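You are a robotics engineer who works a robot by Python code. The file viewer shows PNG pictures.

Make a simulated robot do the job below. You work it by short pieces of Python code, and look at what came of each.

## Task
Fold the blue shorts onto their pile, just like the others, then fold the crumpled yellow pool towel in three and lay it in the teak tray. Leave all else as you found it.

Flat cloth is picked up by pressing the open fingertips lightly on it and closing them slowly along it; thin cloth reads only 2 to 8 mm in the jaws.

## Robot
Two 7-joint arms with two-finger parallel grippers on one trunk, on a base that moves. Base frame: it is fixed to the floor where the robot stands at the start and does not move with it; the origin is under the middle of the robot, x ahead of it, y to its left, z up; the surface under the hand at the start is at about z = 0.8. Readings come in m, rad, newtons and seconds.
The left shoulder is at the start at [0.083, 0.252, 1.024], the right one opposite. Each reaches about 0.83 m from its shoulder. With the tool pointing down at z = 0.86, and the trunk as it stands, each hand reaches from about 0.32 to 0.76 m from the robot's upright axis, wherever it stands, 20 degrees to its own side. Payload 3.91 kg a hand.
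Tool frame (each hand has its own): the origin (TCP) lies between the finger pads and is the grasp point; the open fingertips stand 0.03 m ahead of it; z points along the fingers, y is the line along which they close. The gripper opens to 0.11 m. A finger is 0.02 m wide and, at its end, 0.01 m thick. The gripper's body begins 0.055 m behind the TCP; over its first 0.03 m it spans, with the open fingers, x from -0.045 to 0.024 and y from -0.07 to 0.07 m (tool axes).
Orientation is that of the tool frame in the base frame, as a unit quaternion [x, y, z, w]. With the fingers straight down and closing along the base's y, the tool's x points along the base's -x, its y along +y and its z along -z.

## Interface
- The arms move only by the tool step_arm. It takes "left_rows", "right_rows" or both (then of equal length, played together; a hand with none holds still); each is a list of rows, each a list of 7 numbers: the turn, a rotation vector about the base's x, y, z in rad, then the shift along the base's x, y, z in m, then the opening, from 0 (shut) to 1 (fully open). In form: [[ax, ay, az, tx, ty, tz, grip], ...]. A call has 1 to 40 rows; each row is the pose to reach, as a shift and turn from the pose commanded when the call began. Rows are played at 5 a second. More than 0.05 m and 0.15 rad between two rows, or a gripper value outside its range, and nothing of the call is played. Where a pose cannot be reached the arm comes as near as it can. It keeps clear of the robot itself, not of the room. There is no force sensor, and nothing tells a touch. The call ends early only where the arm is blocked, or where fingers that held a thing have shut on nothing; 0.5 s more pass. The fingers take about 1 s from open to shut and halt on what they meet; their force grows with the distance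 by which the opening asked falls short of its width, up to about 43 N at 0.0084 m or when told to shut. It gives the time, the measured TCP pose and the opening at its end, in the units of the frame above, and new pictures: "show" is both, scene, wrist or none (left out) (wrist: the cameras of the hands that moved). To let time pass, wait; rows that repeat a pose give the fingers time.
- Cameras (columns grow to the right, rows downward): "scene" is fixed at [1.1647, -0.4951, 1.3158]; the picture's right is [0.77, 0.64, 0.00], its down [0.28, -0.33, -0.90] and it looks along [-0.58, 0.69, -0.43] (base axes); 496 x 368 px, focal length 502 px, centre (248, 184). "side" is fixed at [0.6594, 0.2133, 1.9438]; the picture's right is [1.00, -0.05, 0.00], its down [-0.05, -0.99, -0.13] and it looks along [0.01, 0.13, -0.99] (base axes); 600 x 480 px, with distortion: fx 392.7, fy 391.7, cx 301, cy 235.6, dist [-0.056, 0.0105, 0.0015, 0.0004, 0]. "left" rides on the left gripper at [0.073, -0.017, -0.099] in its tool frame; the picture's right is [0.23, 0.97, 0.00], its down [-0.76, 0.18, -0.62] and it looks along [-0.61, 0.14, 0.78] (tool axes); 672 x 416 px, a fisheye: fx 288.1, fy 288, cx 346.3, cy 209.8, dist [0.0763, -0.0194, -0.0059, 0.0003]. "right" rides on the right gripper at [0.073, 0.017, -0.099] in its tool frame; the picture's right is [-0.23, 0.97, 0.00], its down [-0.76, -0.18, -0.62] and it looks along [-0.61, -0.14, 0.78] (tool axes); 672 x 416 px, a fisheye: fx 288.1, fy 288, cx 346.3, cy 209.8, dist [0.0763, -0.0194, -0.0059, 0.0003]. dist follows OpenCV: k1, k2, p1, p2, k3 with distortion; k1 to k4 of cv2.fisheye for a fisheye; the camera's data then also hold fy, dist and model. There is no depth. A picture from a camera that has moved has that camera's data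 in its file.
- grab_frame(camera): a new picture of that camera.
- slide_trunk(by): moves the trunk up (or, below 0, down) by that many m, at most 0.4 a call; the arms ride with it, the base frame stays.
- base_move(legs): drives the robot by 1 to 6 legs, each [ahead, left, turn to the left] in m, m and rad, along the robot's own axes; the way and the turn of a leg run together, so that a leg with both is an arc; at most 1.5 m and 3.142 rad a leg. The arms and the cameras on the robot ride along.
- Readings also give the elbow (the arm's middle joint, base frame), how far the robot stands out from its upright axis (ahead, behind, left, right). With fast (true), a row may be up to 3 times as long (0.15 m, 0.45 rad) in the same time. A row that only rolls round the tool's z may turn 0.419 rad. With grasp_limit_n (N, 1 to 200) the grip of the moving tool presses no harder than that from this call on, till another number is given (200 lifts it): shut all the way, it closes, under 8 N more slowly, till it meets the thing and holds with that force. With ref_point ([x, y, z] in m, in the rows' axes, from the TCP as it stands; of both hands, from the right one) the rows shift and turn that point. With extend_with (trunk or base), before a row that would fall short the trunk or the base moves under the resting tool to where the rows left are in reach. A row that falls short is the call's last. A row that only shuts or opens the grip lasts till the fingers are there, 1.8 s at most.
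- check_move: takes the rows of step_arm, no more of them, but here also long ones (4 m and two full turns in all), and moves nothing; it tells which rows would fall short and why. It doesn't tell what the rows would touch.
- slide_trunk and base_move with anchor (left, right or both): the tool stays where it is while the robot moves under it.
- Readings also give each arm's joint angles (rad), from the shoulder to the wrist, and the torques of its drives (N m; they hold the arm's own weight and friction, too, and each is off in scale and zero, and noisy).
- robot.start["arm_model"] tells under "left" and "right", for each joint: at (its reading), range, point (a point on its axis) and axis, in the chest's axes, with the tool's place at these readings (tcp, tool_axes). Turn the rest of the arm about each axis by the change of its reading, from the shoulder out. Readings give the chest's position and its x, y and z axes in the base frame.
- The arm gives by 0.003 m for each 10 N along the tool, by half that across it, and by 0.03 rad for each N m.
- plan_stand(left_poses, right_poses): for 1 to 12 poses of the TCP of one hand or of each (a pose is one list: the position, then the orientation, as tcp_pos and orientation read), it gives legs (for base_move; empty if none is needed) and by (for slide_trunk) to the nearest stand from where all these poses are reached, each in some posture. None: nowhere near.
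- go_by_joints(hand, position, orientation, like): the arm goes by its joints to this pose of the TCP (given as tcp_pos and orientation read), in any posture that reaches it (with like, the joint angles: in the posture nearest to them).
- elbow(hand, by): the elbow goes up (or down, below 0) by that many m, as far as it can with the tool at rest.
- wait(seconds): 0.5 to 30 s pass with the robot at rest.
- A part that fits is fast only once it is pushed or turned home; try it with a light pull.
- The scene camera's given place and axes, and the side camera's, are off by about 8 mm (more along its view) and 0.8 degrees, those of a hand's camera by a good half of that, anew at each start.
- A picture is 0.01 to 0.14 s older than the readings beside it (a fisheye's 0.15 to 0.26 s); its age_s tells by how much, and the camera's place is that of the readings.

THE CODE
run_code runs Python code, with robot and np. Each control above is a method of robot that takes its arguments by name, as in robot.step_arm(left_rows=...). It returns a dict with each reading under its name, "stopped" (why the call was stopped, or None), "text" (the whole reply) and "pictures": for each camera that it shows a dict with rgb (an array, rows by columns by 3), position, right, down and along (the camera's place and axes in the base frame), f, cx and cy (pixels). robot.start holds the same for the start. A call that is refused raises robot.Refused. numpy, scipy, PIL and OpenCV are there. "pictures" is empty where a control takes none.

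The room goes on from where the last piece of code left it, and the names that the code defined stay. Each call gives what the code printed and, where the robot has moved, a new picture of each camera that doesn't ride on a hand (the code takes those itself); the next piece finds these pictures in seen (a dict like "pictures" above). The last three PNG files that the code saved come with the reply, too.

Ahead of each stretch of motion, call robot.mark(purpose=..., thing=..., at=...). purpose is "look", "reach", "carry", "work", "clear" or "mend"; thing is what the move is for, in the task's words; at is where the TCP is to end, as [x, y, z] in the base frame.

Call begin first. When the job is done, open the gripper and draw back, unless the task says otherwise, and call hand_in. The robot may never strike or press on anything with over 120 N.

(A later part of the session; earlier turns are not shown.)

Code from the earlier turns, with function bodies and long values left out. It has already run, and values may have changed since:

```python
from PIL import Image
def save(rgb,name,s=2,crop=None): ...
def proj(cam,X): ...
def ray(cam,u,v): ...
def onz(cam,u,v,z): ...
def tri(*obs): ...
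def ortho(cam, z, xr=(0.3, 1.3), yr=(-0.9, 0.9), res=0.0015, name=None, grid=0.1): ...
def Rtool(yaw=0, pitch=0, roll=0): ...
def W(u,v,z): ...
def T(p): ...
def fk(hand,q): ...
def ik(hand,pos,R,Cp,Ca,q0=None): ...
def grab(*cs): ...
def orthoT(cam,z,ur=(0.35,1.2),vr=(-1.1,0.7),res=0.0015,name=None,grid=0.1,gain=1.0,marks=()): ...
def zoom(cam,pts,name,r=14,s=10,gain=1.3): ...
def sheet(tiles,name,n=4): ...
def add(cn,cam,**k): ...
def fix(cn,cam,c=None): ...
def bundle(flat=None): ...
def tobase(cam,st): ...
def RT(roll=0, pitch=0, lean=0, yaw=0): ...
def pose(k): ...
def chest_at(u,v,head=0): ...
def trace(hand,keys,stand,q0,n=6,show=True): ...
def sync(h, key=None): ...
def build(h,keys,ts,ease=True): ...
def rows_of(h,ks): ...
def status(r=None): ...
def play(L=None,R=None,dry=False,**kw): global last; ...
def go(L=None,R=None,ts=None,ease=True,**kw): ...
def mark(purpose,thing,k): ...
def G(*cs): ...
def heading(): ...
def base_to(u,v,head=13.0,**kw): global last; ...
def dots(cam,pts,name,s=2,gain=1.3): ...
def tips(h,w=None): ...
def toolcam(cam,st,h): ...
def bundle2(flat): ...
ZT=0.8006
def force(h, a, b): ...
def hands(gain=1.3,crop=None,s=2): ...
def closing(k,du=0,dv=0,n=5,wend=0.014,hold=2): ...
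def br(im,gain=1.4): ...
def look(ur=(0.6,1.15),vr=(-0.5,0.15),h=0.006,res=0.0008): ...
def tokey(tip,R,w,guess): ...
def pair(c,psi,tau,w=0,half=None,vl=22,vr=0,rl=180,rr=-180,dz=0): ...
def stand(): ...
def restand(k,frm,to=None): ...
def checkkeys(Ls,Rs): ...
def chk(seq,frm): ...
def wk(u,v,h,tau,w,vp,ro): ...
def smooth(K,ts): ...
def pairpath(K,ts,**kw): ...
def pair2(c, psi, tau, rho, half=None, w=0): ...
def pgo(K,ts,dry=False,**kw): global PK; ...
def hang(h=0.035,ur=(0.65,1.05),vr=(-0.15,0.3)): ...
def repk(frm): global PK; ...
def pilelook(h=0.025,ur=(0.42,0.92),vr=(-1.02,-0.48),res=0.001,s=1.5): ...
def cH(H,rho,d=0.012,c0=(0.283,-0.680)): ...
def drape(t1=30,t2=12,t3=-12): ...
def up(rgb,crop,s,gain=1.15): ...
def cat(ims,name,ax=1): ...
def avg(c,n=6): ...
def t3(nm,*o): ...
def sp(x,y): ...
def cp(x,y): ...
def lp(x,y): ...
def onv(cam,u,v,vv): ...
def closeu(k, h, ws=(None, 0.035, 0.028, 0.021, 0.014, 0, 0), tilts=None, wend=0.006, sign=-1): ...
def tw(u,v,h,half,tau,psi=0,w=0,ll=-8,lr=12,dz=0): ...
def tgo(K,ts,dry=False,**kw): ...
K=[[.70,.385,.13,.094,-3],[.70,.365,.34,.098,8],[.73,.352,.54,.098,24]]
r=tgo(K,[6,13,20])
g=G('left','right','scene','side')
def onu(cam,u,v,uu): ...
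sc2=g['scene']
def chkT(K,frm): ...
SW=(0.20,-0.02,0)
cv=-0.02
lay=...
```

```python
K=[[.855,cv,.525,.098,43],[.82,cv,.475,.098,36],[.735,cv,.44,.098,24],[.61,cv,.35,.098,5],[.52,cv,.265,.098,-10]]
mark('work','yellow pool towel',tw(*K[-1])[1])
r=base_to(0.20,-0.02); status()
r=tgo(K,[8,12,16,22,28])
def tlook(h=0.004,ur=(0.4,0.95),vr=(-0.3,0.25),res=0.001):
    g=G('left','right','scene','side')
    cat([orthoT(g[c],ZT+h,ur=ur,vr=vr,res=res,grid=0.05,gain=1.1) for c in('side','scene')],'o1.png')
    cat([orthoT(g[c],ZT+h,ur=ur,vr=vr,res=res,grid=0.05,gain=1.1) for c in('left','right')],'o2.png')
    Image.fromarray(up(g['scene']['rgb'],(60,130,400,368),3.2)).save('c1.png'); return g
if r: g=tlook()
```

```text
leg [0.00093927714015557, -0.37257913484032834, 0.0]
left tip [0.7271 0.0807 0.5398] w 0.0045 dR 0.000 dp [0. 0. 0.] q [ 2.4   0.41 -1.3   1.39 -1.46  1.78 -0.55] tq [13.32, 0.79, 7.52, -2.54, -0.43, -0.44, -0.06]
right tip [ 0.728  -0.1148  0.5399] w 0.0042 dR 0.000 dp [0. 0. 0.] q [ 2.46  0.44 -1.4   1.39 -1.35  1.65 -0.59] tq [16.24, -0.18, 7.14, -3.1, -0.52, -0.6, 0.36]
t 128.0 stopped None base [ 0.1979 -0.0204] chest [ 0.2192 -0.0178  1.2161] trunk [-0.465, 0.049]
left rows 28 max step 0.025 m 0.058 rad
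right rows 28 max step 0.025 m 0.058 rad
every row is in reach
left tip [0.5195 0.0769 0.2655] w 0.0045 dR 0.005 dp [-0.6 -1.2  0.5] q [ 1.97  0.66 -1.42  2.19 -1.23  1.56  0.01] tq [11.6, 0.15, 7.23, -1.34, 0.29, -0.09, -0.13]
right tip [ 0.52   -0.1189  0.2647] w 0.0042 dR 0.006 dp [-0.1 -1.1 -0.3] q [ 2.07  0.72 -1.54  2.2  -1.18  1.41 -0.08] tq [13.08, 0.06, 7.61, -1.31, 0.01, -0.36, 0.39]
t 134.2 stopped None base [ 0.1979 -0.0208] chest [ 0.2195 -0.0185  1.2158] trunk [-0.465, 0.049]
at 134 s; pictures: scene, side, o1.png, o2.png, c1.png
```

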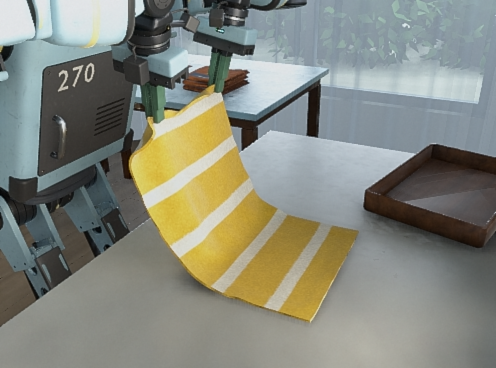

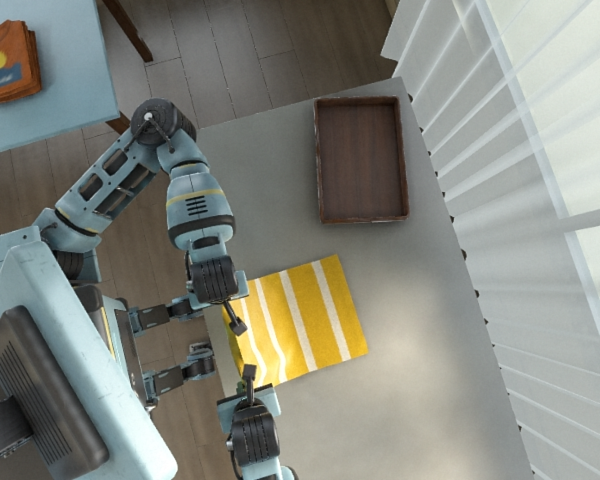

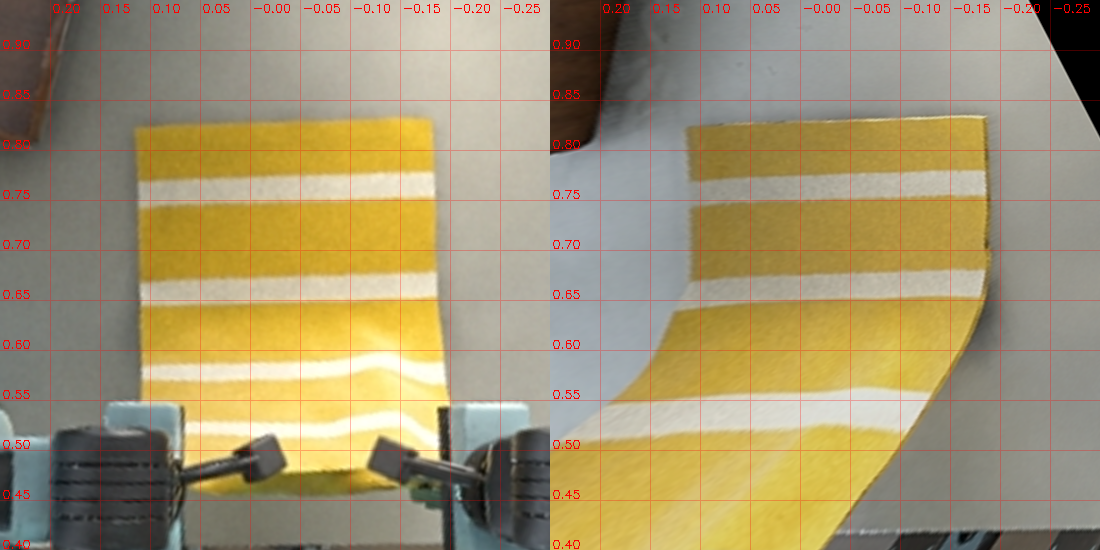

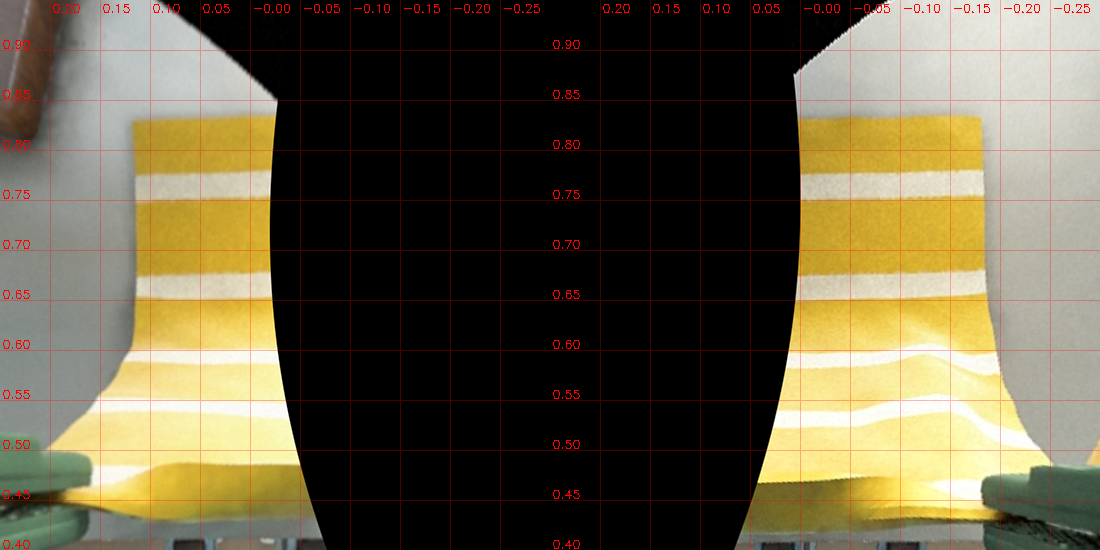

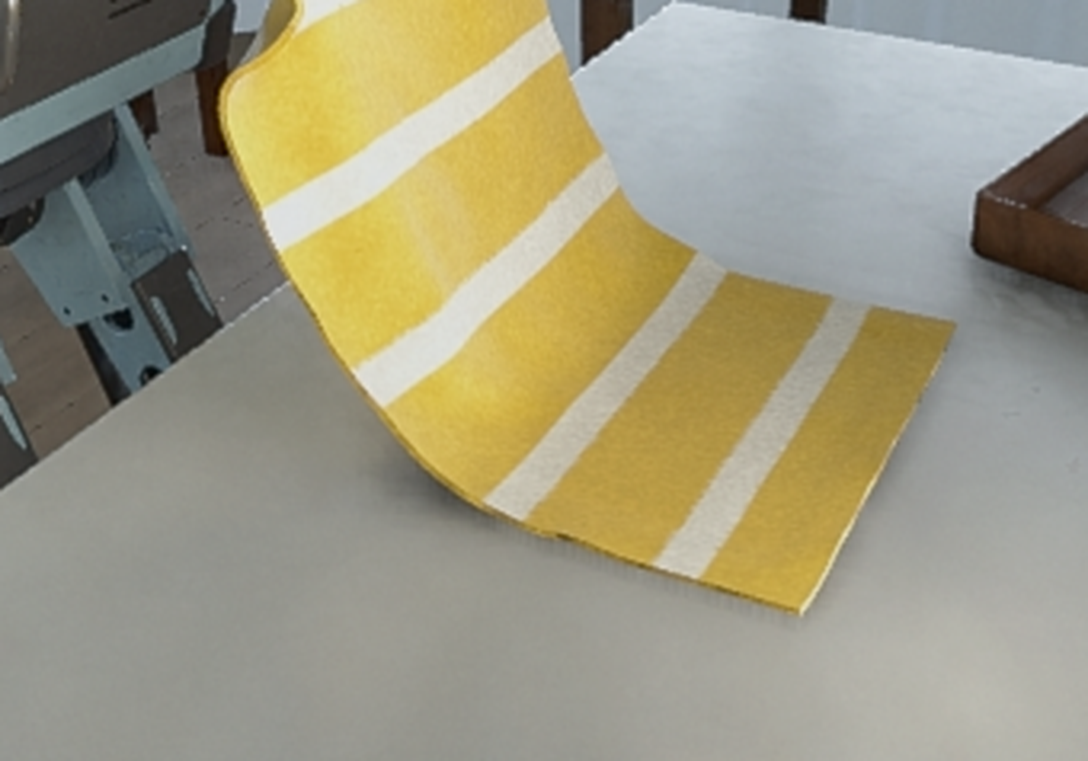

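```python
cv=-0.014
K=[[.482,-.017,.175,.098,-12,1],[.548,-.015,.112,.099,-15,1.5],[.611,cv,.022,.099,-18,1.5]]
mark('work','yellow pool towel',tw(*K[-1])[1])
r=tgo(K,[6,11,17])
if r: g=tlook(h=0.008)
```

```text
left rows 17 max step 0.023 m 0.012 rad
right rows 17 max step 0.023 m 0.012 rad
every row is in reach
left tip [0.6084 0.0841 0.0216] w 0.0045 dR 0.003 dp [ 0.  -0.9 -0.4] q [ 1.56  0.53 -1.66  1.62 -1.52  1.35 -0.46] tq [12.71, 0.71, 8.73, 3.06, 0.61, 0.08, -0.11]
right tip [ 0.6134 -0.1141  0.0218] w 0.0042 dR 0.008 dp [-0.4 -1.  -0.1] q [ 1.64  0.5  -1.78  1.58 -1.41  1.23 -0.56] tq [16.61, 0.88, 7.91, 1.11, 0.22, -0.16, 0.38]
t 138.6 stopped None base [ 0.1979 -0.0208] chest [ 0.2193 -0.0186  1.216 ] trunk [-0.465, 0.049]
at 139 s; pictures: scene, side, o1.png, o2.png, c1.png
```

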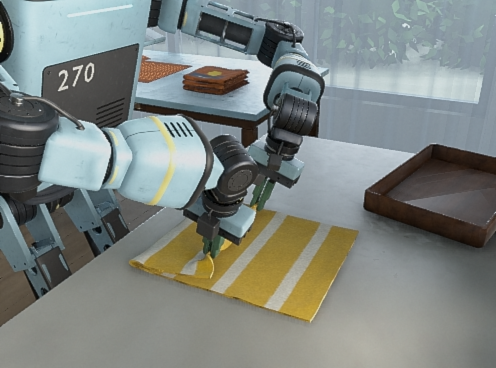

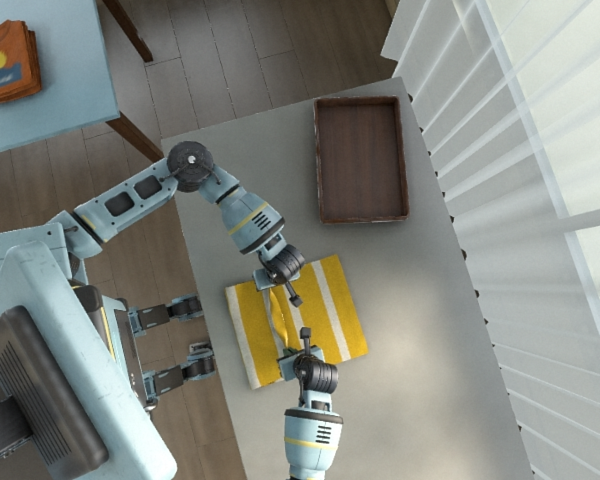

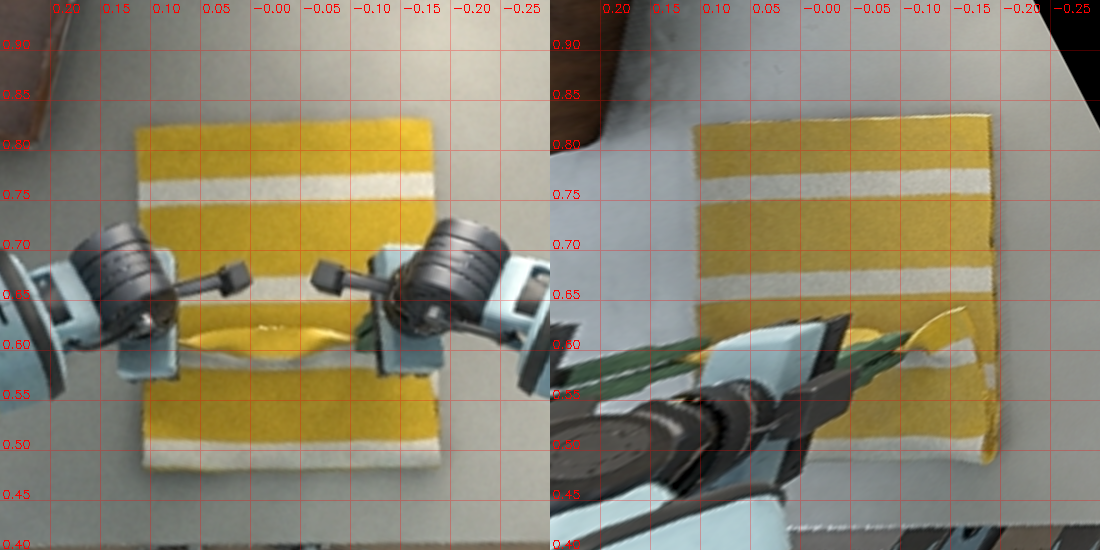

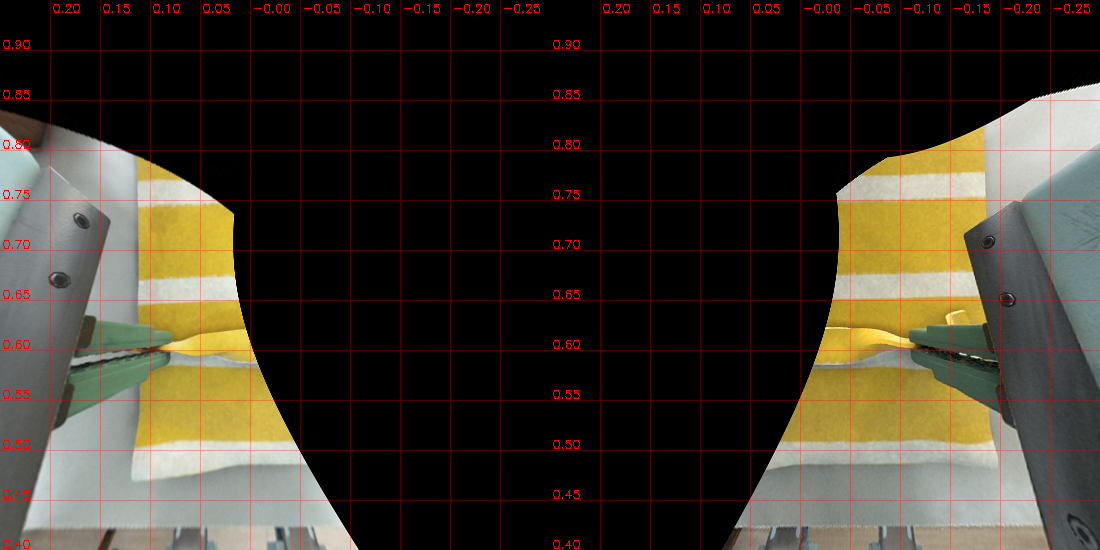

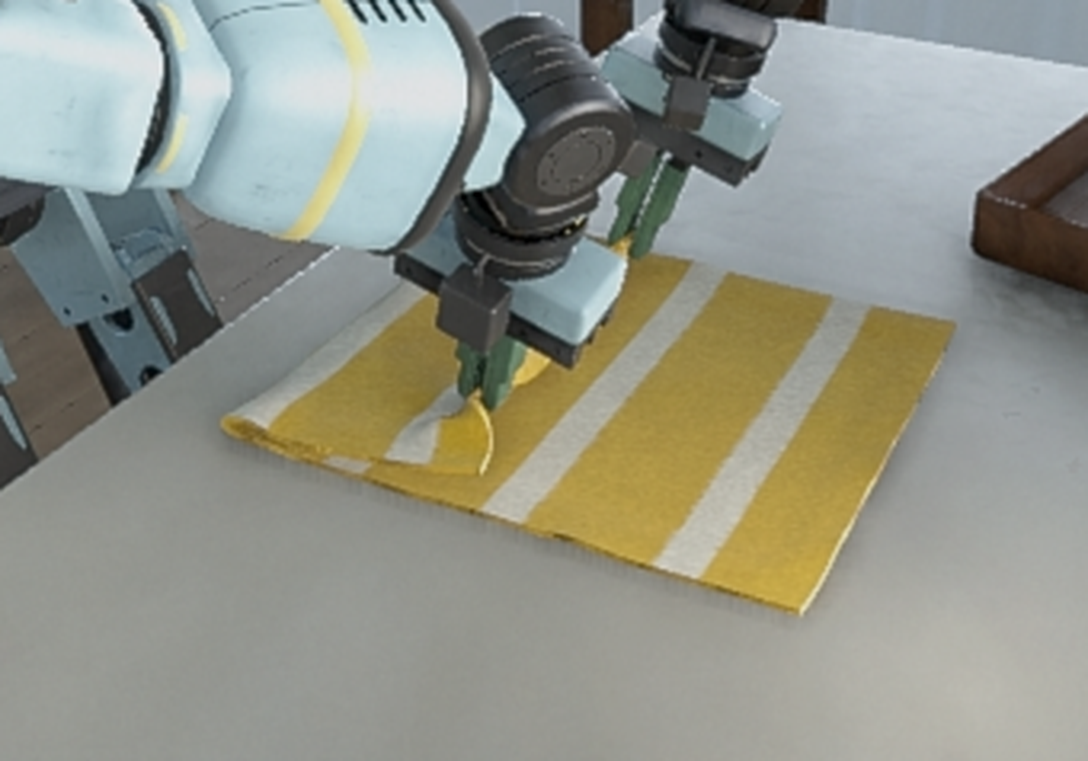

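```python
a0=tw(.619,cv,.020,.099,-15,1.5,0); a1=tw(.630,cv,.021,.099,-12,1.5,.026); a2=tw(.641,cv,.026,.099,-10,1.5,.042); a3=tw(.648,cv,.045,.10,-8,1.5,.042)
fL=[.816,.092,.035,90,0,0,1.5,.036]; fR=[.822,-.160,.035,-90,0,0,1.5,.036]
mL=[.72,.090,.085,90,-3,-4,1.5,.04]; mR=[.725,-.135,.085,-90,-3,6,1.5,.04]
Ls=build('left',[a0[0],a1[0],a2[0],a3[0],mL,fL],[1,2,3,4,8,14]); Rs=build('right',[a0[1],a1[1],a2[1],a3[1],mR,fR],[1,2,3,4,8,14])
c=play(Ls,Rs,dry=True)
if 'every row' in c['text']:
    mark('clear','yellow pool towel',fR); r=play(Ls,Rs); g=tlook(h=0.004)
```

```text
left rows 14 max step 0.023 m 0.052 rad
right rows 14 max step 0.024 m 0.052 rad
every row is in reach
left tip [0.8161 0.0907 0.0349] w 0.0366 dR 0.005 dp [ 0.2 -1.4 -0.1] q [ 1.66  0.15 -1.66  0.78 -1.65  1.33 -0.88] tq [16.81, -0.53, 5.57, 0.16, -0.17, -0.09, -0.01]
right tip [ 0.8218 -0.1616  0.0345] w 0.036 dR 0.005 dp [-0.1 -1.6 -0.5] q [ 1.69  0.18 -1.75  0.76 -1.54  1.29 -1.  ] tq [21.18, 0.02, 5.36, -0.45, -0.25, -0.29, 0.38]
t 141.7 stopped None base [ 0.1979 -0.0208] chest [ 0.219  -0.0185  1.2163] trunk [-0.465, 0.049]
at 142 s; pictures: scene, side, o1.png, o2.png, c1.png
```

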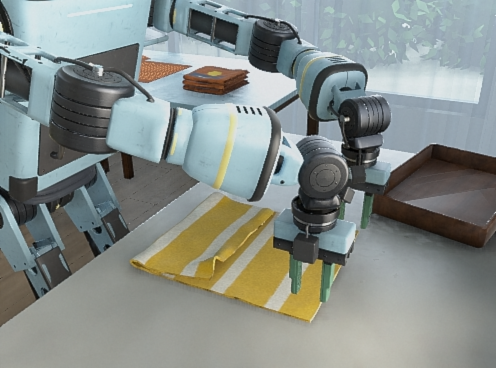

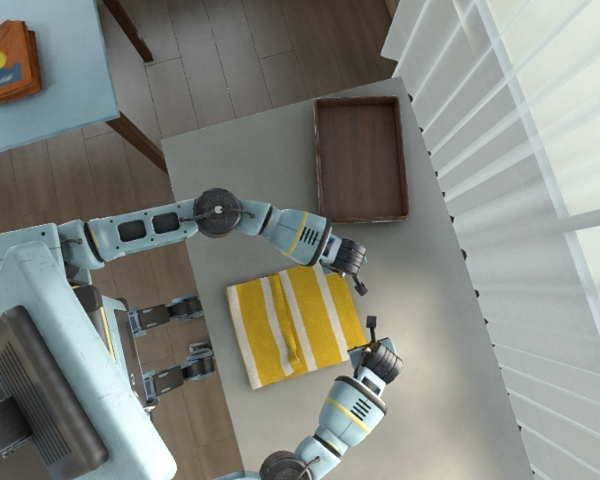

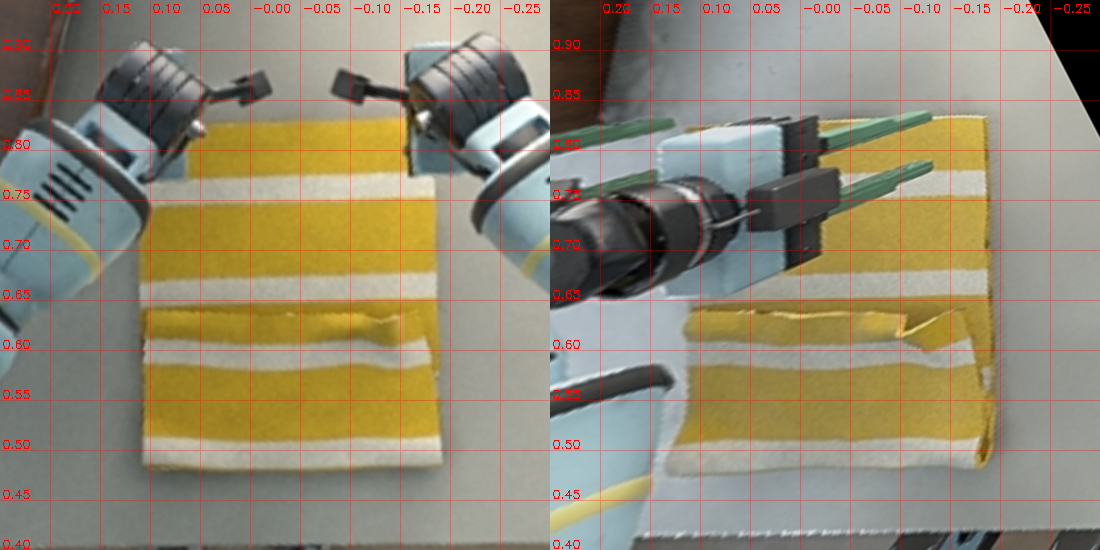

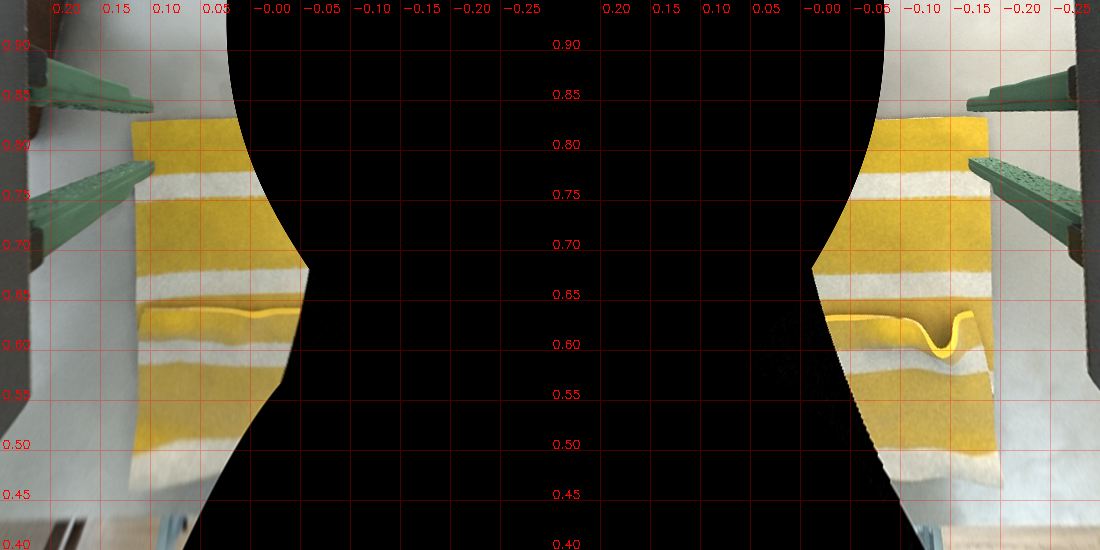

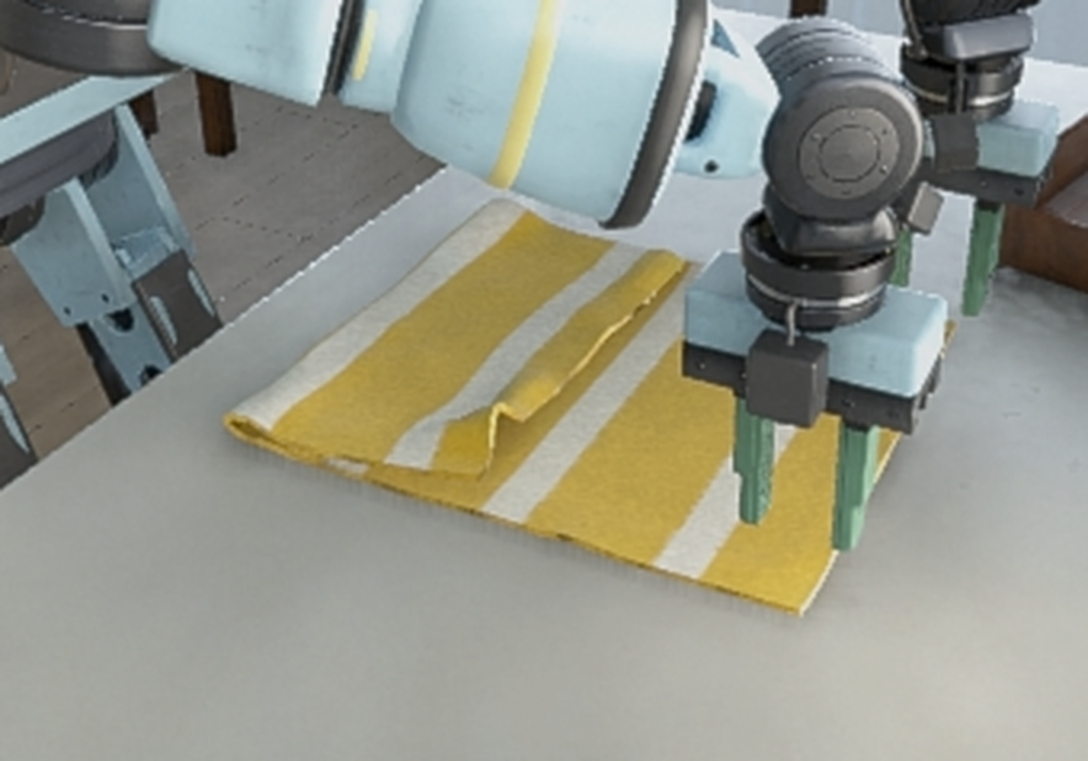

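```python
bL=[.8185,.094,-.001,90,-3,0,1.5,.036]; bR=[.822,-.162,-.001,-90,-3,0,1.5,.036]
ws=(.029,.022,.014,0,0); tl=[-4,-5,-6,-6,-6]
Ls=np.vstack([build('left',[bL],[5]),closeu(bL,-.0015,ws,tl)]); Rs=np.vstack([build('right',[bR],[5]),closeu(bR,-.0015,ws,tl)])
mark('reach','yellow pool towel',bR)
c=play(Ls,Rs,dry=True)
if 'every row' in c['text']:
    r=play(Ls,Rs,grasp_limit_n=22); g=hands(gain=1.1,crop=(170,20,530,320),s=2.5)
```

```text
left rows 10 max step 0.010 m 0.017 rad
right rows 10 max step 0.009 m 0.017 rad
every row is in reach
left tip [0.8028 0.0919 0.0041] w 0.0033 dR 0.001 dp [-0.7 -1.7  5.6] q [ 1.59  0.04 -1.64  0.54 -1.6   1.37 -1.03] tq [13.47, -0.39, 2.91, -0.44, -0.33, -0.39, -0.09]
right tip [ 0.8062 -0.1631  0.0042] w 0.0039 dR 0.005 dp [-0.8 -0.6  5.7] q [ 1.62  0.07 -1.74  0.53 -1.5   1.35 -1.13] tq [15.34, -0.64, 2.78, -1.03, -0.3, -0.9, 0.26]
t 144.5 stopped None base [ 0.1978 -0.0207] chest [ 0.2168 -0.0185  1.2164] trunk [-0.465, 0.049]
at 144 s; pictures: scene, side, left.png, right.png
```

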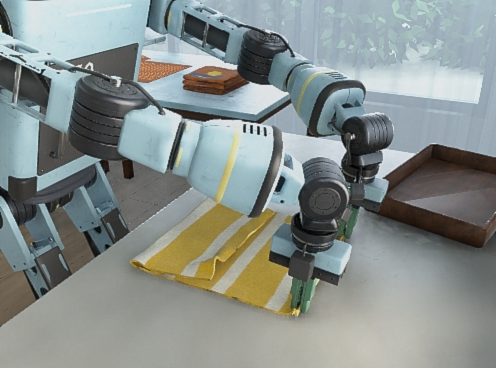

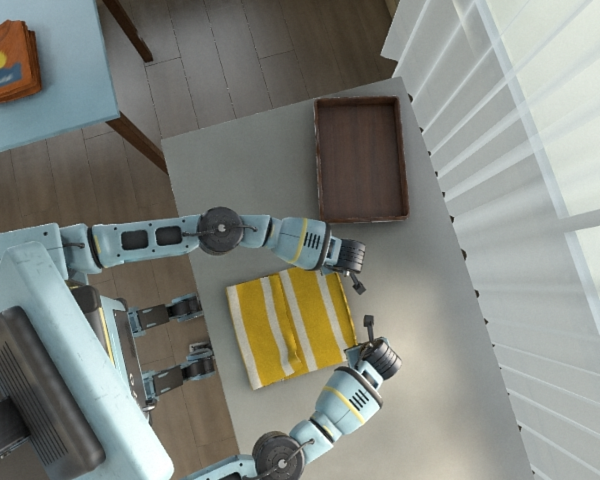

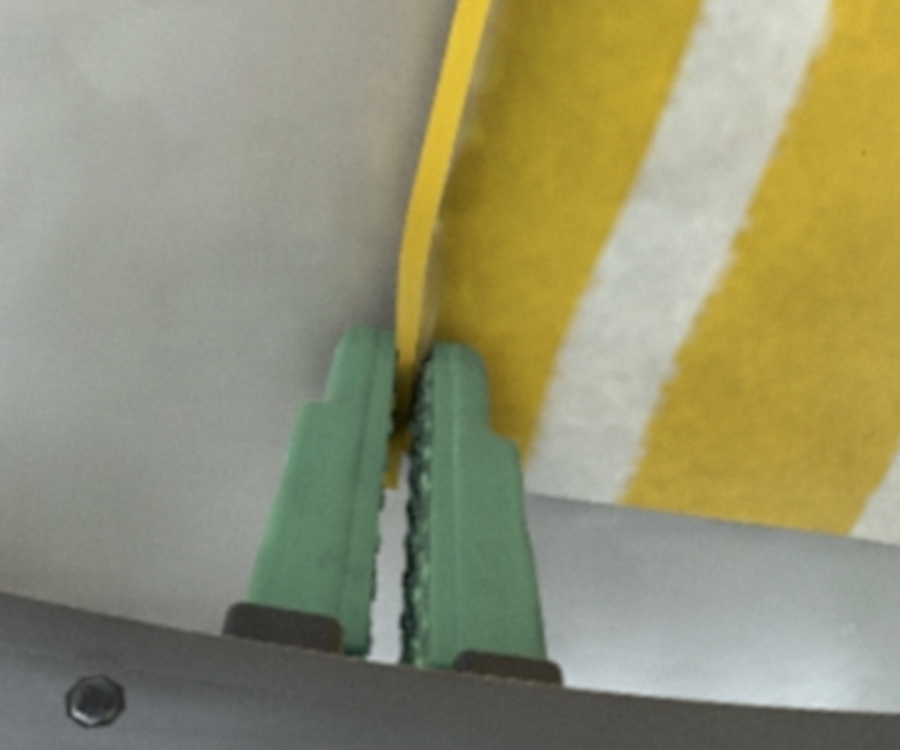

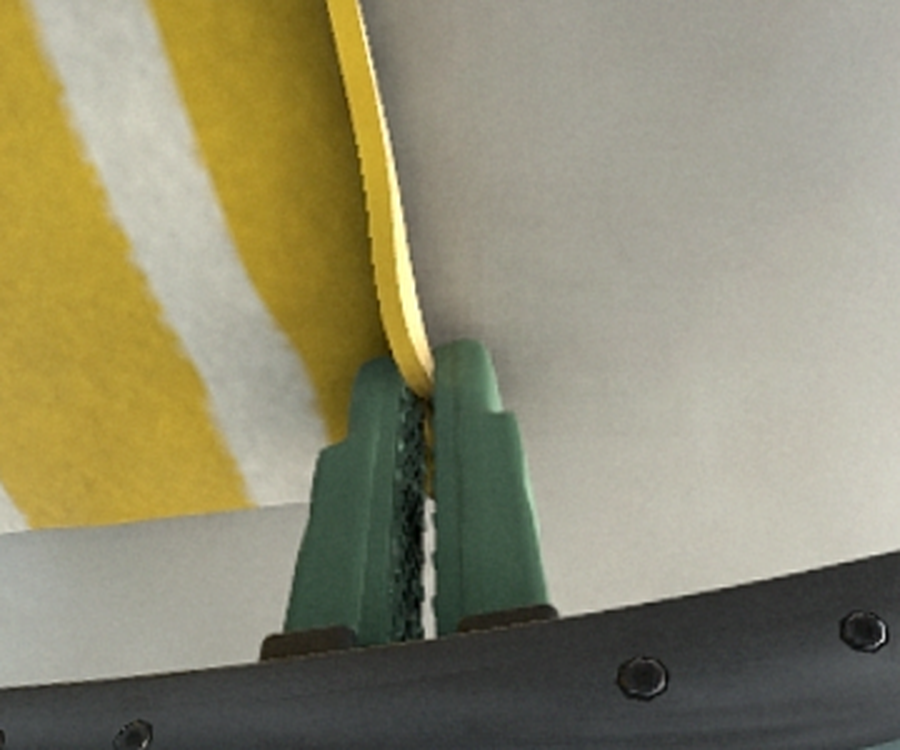

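```python
K=[[.775,-.0355,.066,.128,0,1.2,0,0,0],[.66,-.038,.125,.128,8,1,0,0,0],[.562,-.040,.088,.128,20,.8,0,0,0],[.514,-.0415,.032,.128,30,.5,0,0,0]]
mark('work','yellow pool towel',tw(*K[-1])[1])
r=tgo(K,[4,10,15,19])
if r: g=tlook(h=0.012,ur=(0.4,0.8))
```

```text
left rows 19 max step 0.025 m 0.053 rad
right rows 19 max step 0.025 m 0.053 rad
every row is in reach
left tip [0.5128 0.0848 0.0324] w 0.0033 dR 0.001 dp [-0.1 -1.7  0.4] q [ 1.54  0.47 -2.05  2.4  -2.71  1.67  0.53] tq [9.09, 1.32, 5.25, 5.22, -0.23, 0.57, -0.02]
right tip [ 0.5151 -0.1705  0.0316] w 0.0033 dR 0.006 dp [-0.1 -1.  -0.5] q [ 1.62  0.62 -2.16  2.46 -2.79  1.55  0.48] tq [10.46, 0.91, 4.77, 2.97, -0.34, 0.47, 0.38]
t 148.8 stopped None base [ 0.1979 -0.0208] chest [ 0.2194 -0.0187  1.2159] trunk [-0.465, 0.049]
at 149 s; pictures: scene, side, o1.png, o2.png, c1.png
```

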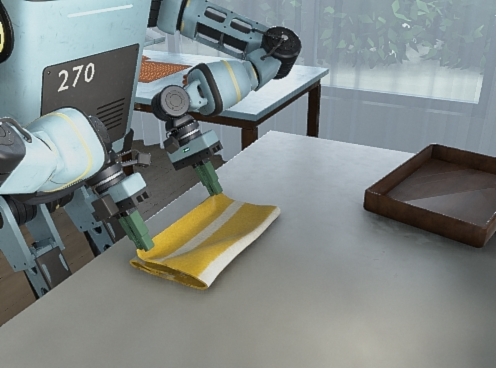

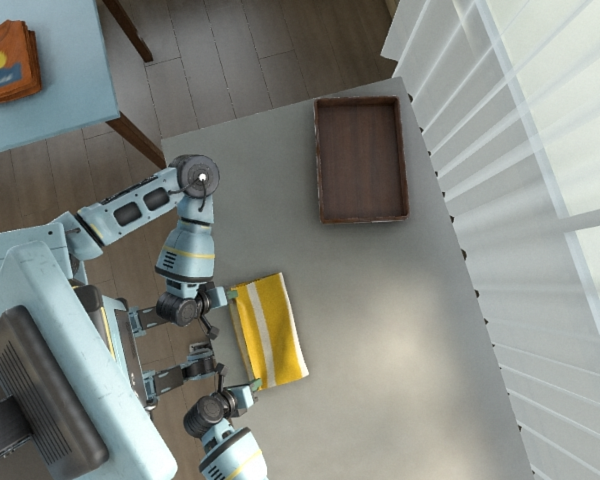

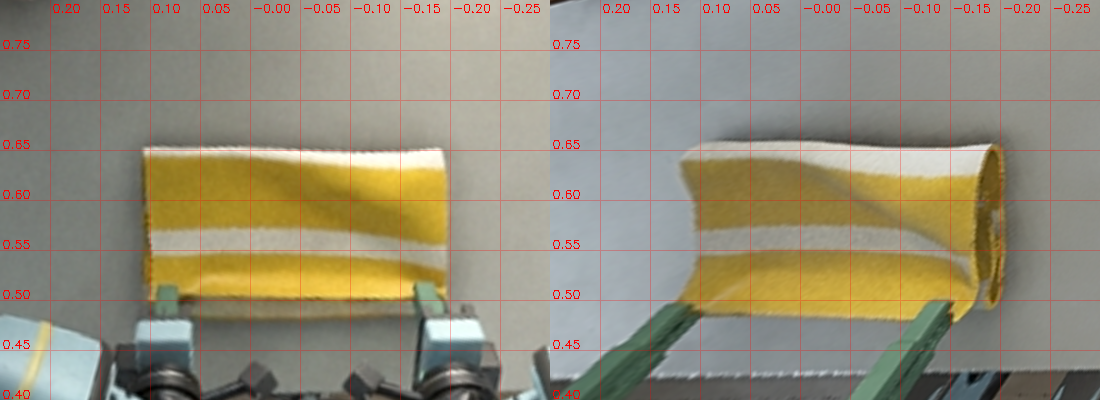

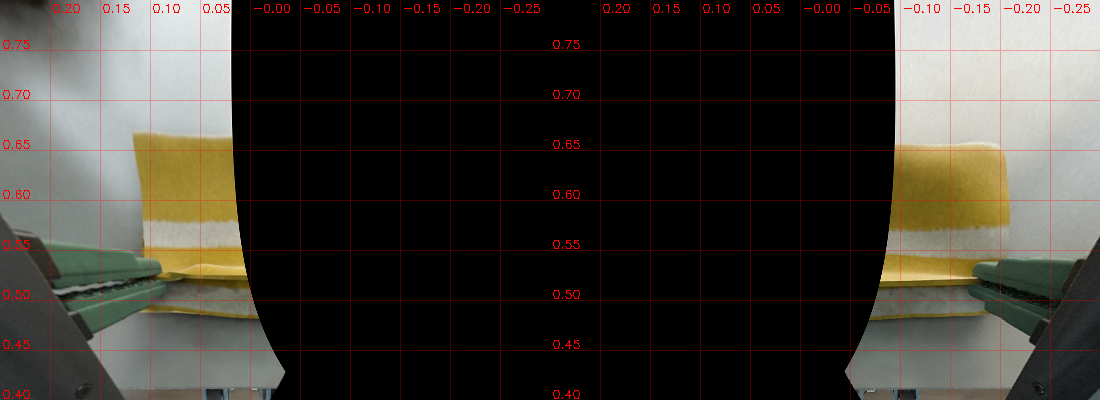

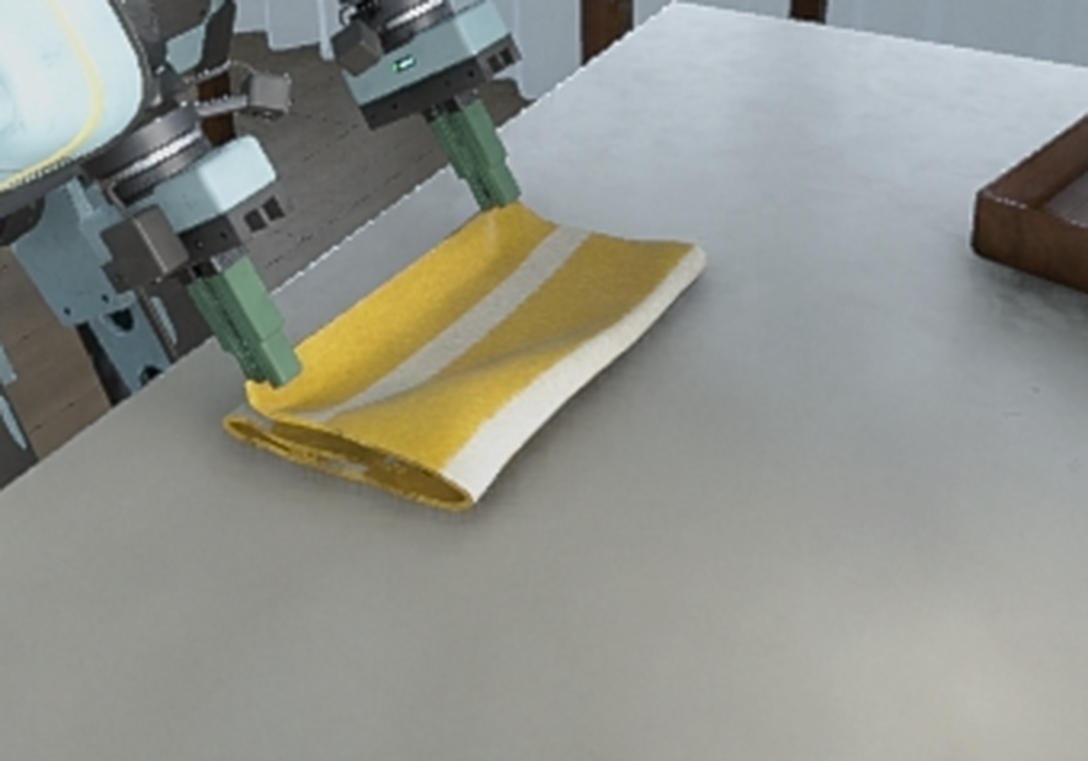

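```python
K=[[.510,-.038,.029,.128,24,.5,0,0,0],[.500,-.037,.031,.128,18,.5,.03,0,0],[.492,-.037,.036,.128,14,.5,.052,0,0],[.494,-.040,.048,.124,13,0,.052,0,0]]
mark('clear','yellow pool towel',tw(*K[-1])[1])
r=tgo(K,[1,2,3,5])
if r: g=tlook(h=0.012,ur=(0.4,0.75),res=0.0009)
```

```text
left rows 5 max step 0.008 m 0.105 rad
right rows 5 max step 0.008 m 0.105 rad
every row is in reach
left tip [0.4938 0.0827 0.0482] w 0.0519 dR 0.002 dp [-0.2 -1.3  0.2] q [ 1.62  0.53 -1.91  2.39 -2.29  1.51  0.39] tq [10.5, 0.82, 7.23, 4.67, -0.28, 0.07, 0.02]
right tip [ 0.4937 -0.1645  0.0478] w 0.0522 dR 0.003 dp [-0.2 -0.5 -0.1] q [ 1.72  0.65 -2.02  2.44 -2.31  1.41  0.35] tq [11.54, 1.15, 5.57, 2.46, -0.51, -0.16, 0.31]
t 150.4 stopped None base [ 0.1979 -0.0208] chest [ 0.2194 -0.0185  1.2161] trunk [-0.465, 0.049]
at 150 s; pictures: scene, side, o1.png, o2.png, c1.png
```

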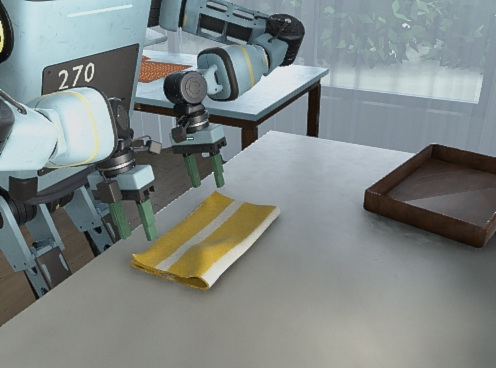

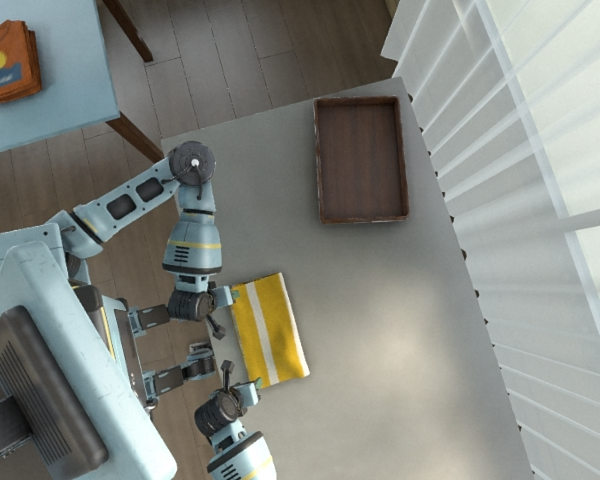

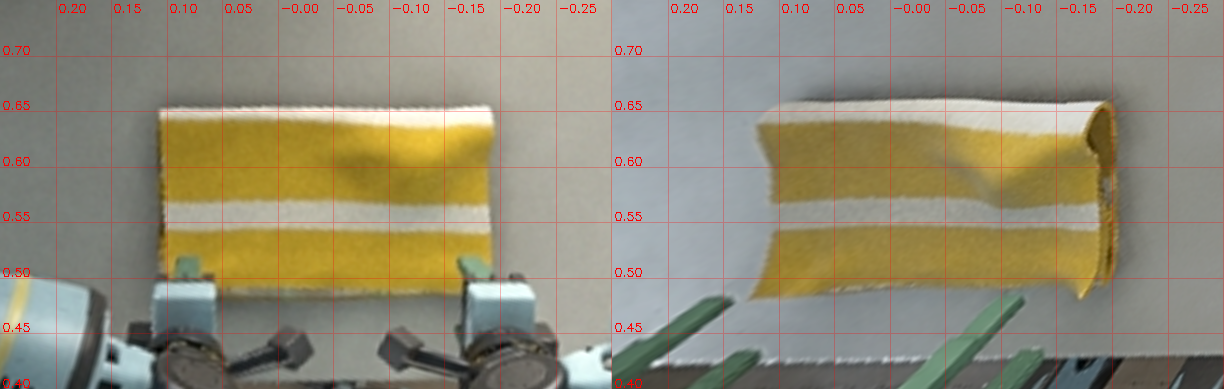

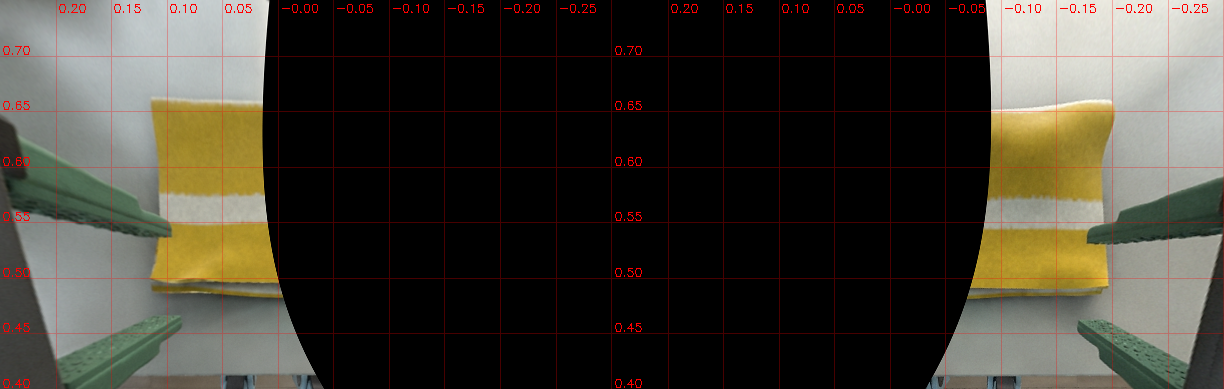

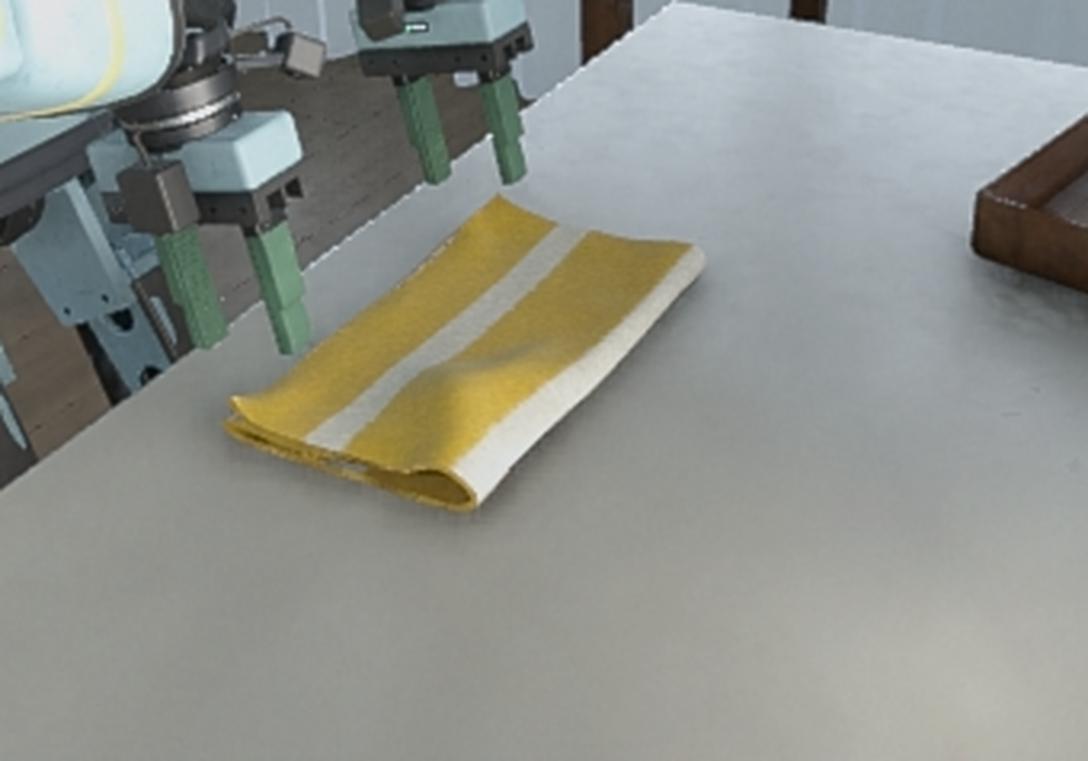

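```python
pL,pR=tw(.500,-.042,.002,.115,10,0,.05,0,0)
ws=(.042,.034,.027,.020,.014,0,0); tl=[11,13,15,16,16,16,16]
Ls=np.vstack([build('left',[pL],[5]),closeu(pL,.002,ws,tl,wend=.011,sign=1)]); Rs=np.vstack([build('right',[pR],[5]),closeu(pR,.002,ws,tl,wend=.011,sign=1)])
mark('reach','yellow pool towel',pR)
c=play(Ls,Rs,dry=True)
if 'every row' in c['text']:
    r=play(Ls,Rs,grasp_limit_n=22); g=hands(gain=1.1,crop=(170,20,530,320),s=2.5)
    sc_=G('scene')['scene']; Image.fromarray(up(sc_['rgb'],(110,170,300,310),5.5)).save('c1.png')
```

```text
left rows 12 max step 0.012 m 0.035 rad
right rows 12 max step 0.012 m 0.035 rad
every row is in reach
left tip [0.5186 0.0711 0.0059] w 0.015 dR 0.005 dp [-1.  -1.8  3.9] q [ 1.56  0.48 -1.97  2.24 -2.42  1.45  0.38] tq [8.39, 0.9, 4.03, 2.12, -0.15, 0.01, -0.06]
right tip [ 0.519  -0.1574  0.0053] w 0.0135 dR 0.005 dp [-0.6 -0.4  3.3] q [ 1.64  0.61 -2.07  2.31 -2.46  1.35  0.34] tq [9.99, 1.14, 3.7, 1.89, 0.23, -0.41, 0.34]
t 153.3 stopped None base [ 0.198  -0.0208] chest [ 0.2184 -0.0187  1.2165] trunk [-0.465, 0.049]
at 154 s; pictures: scene, side, left.png, right.png, c1.png
```

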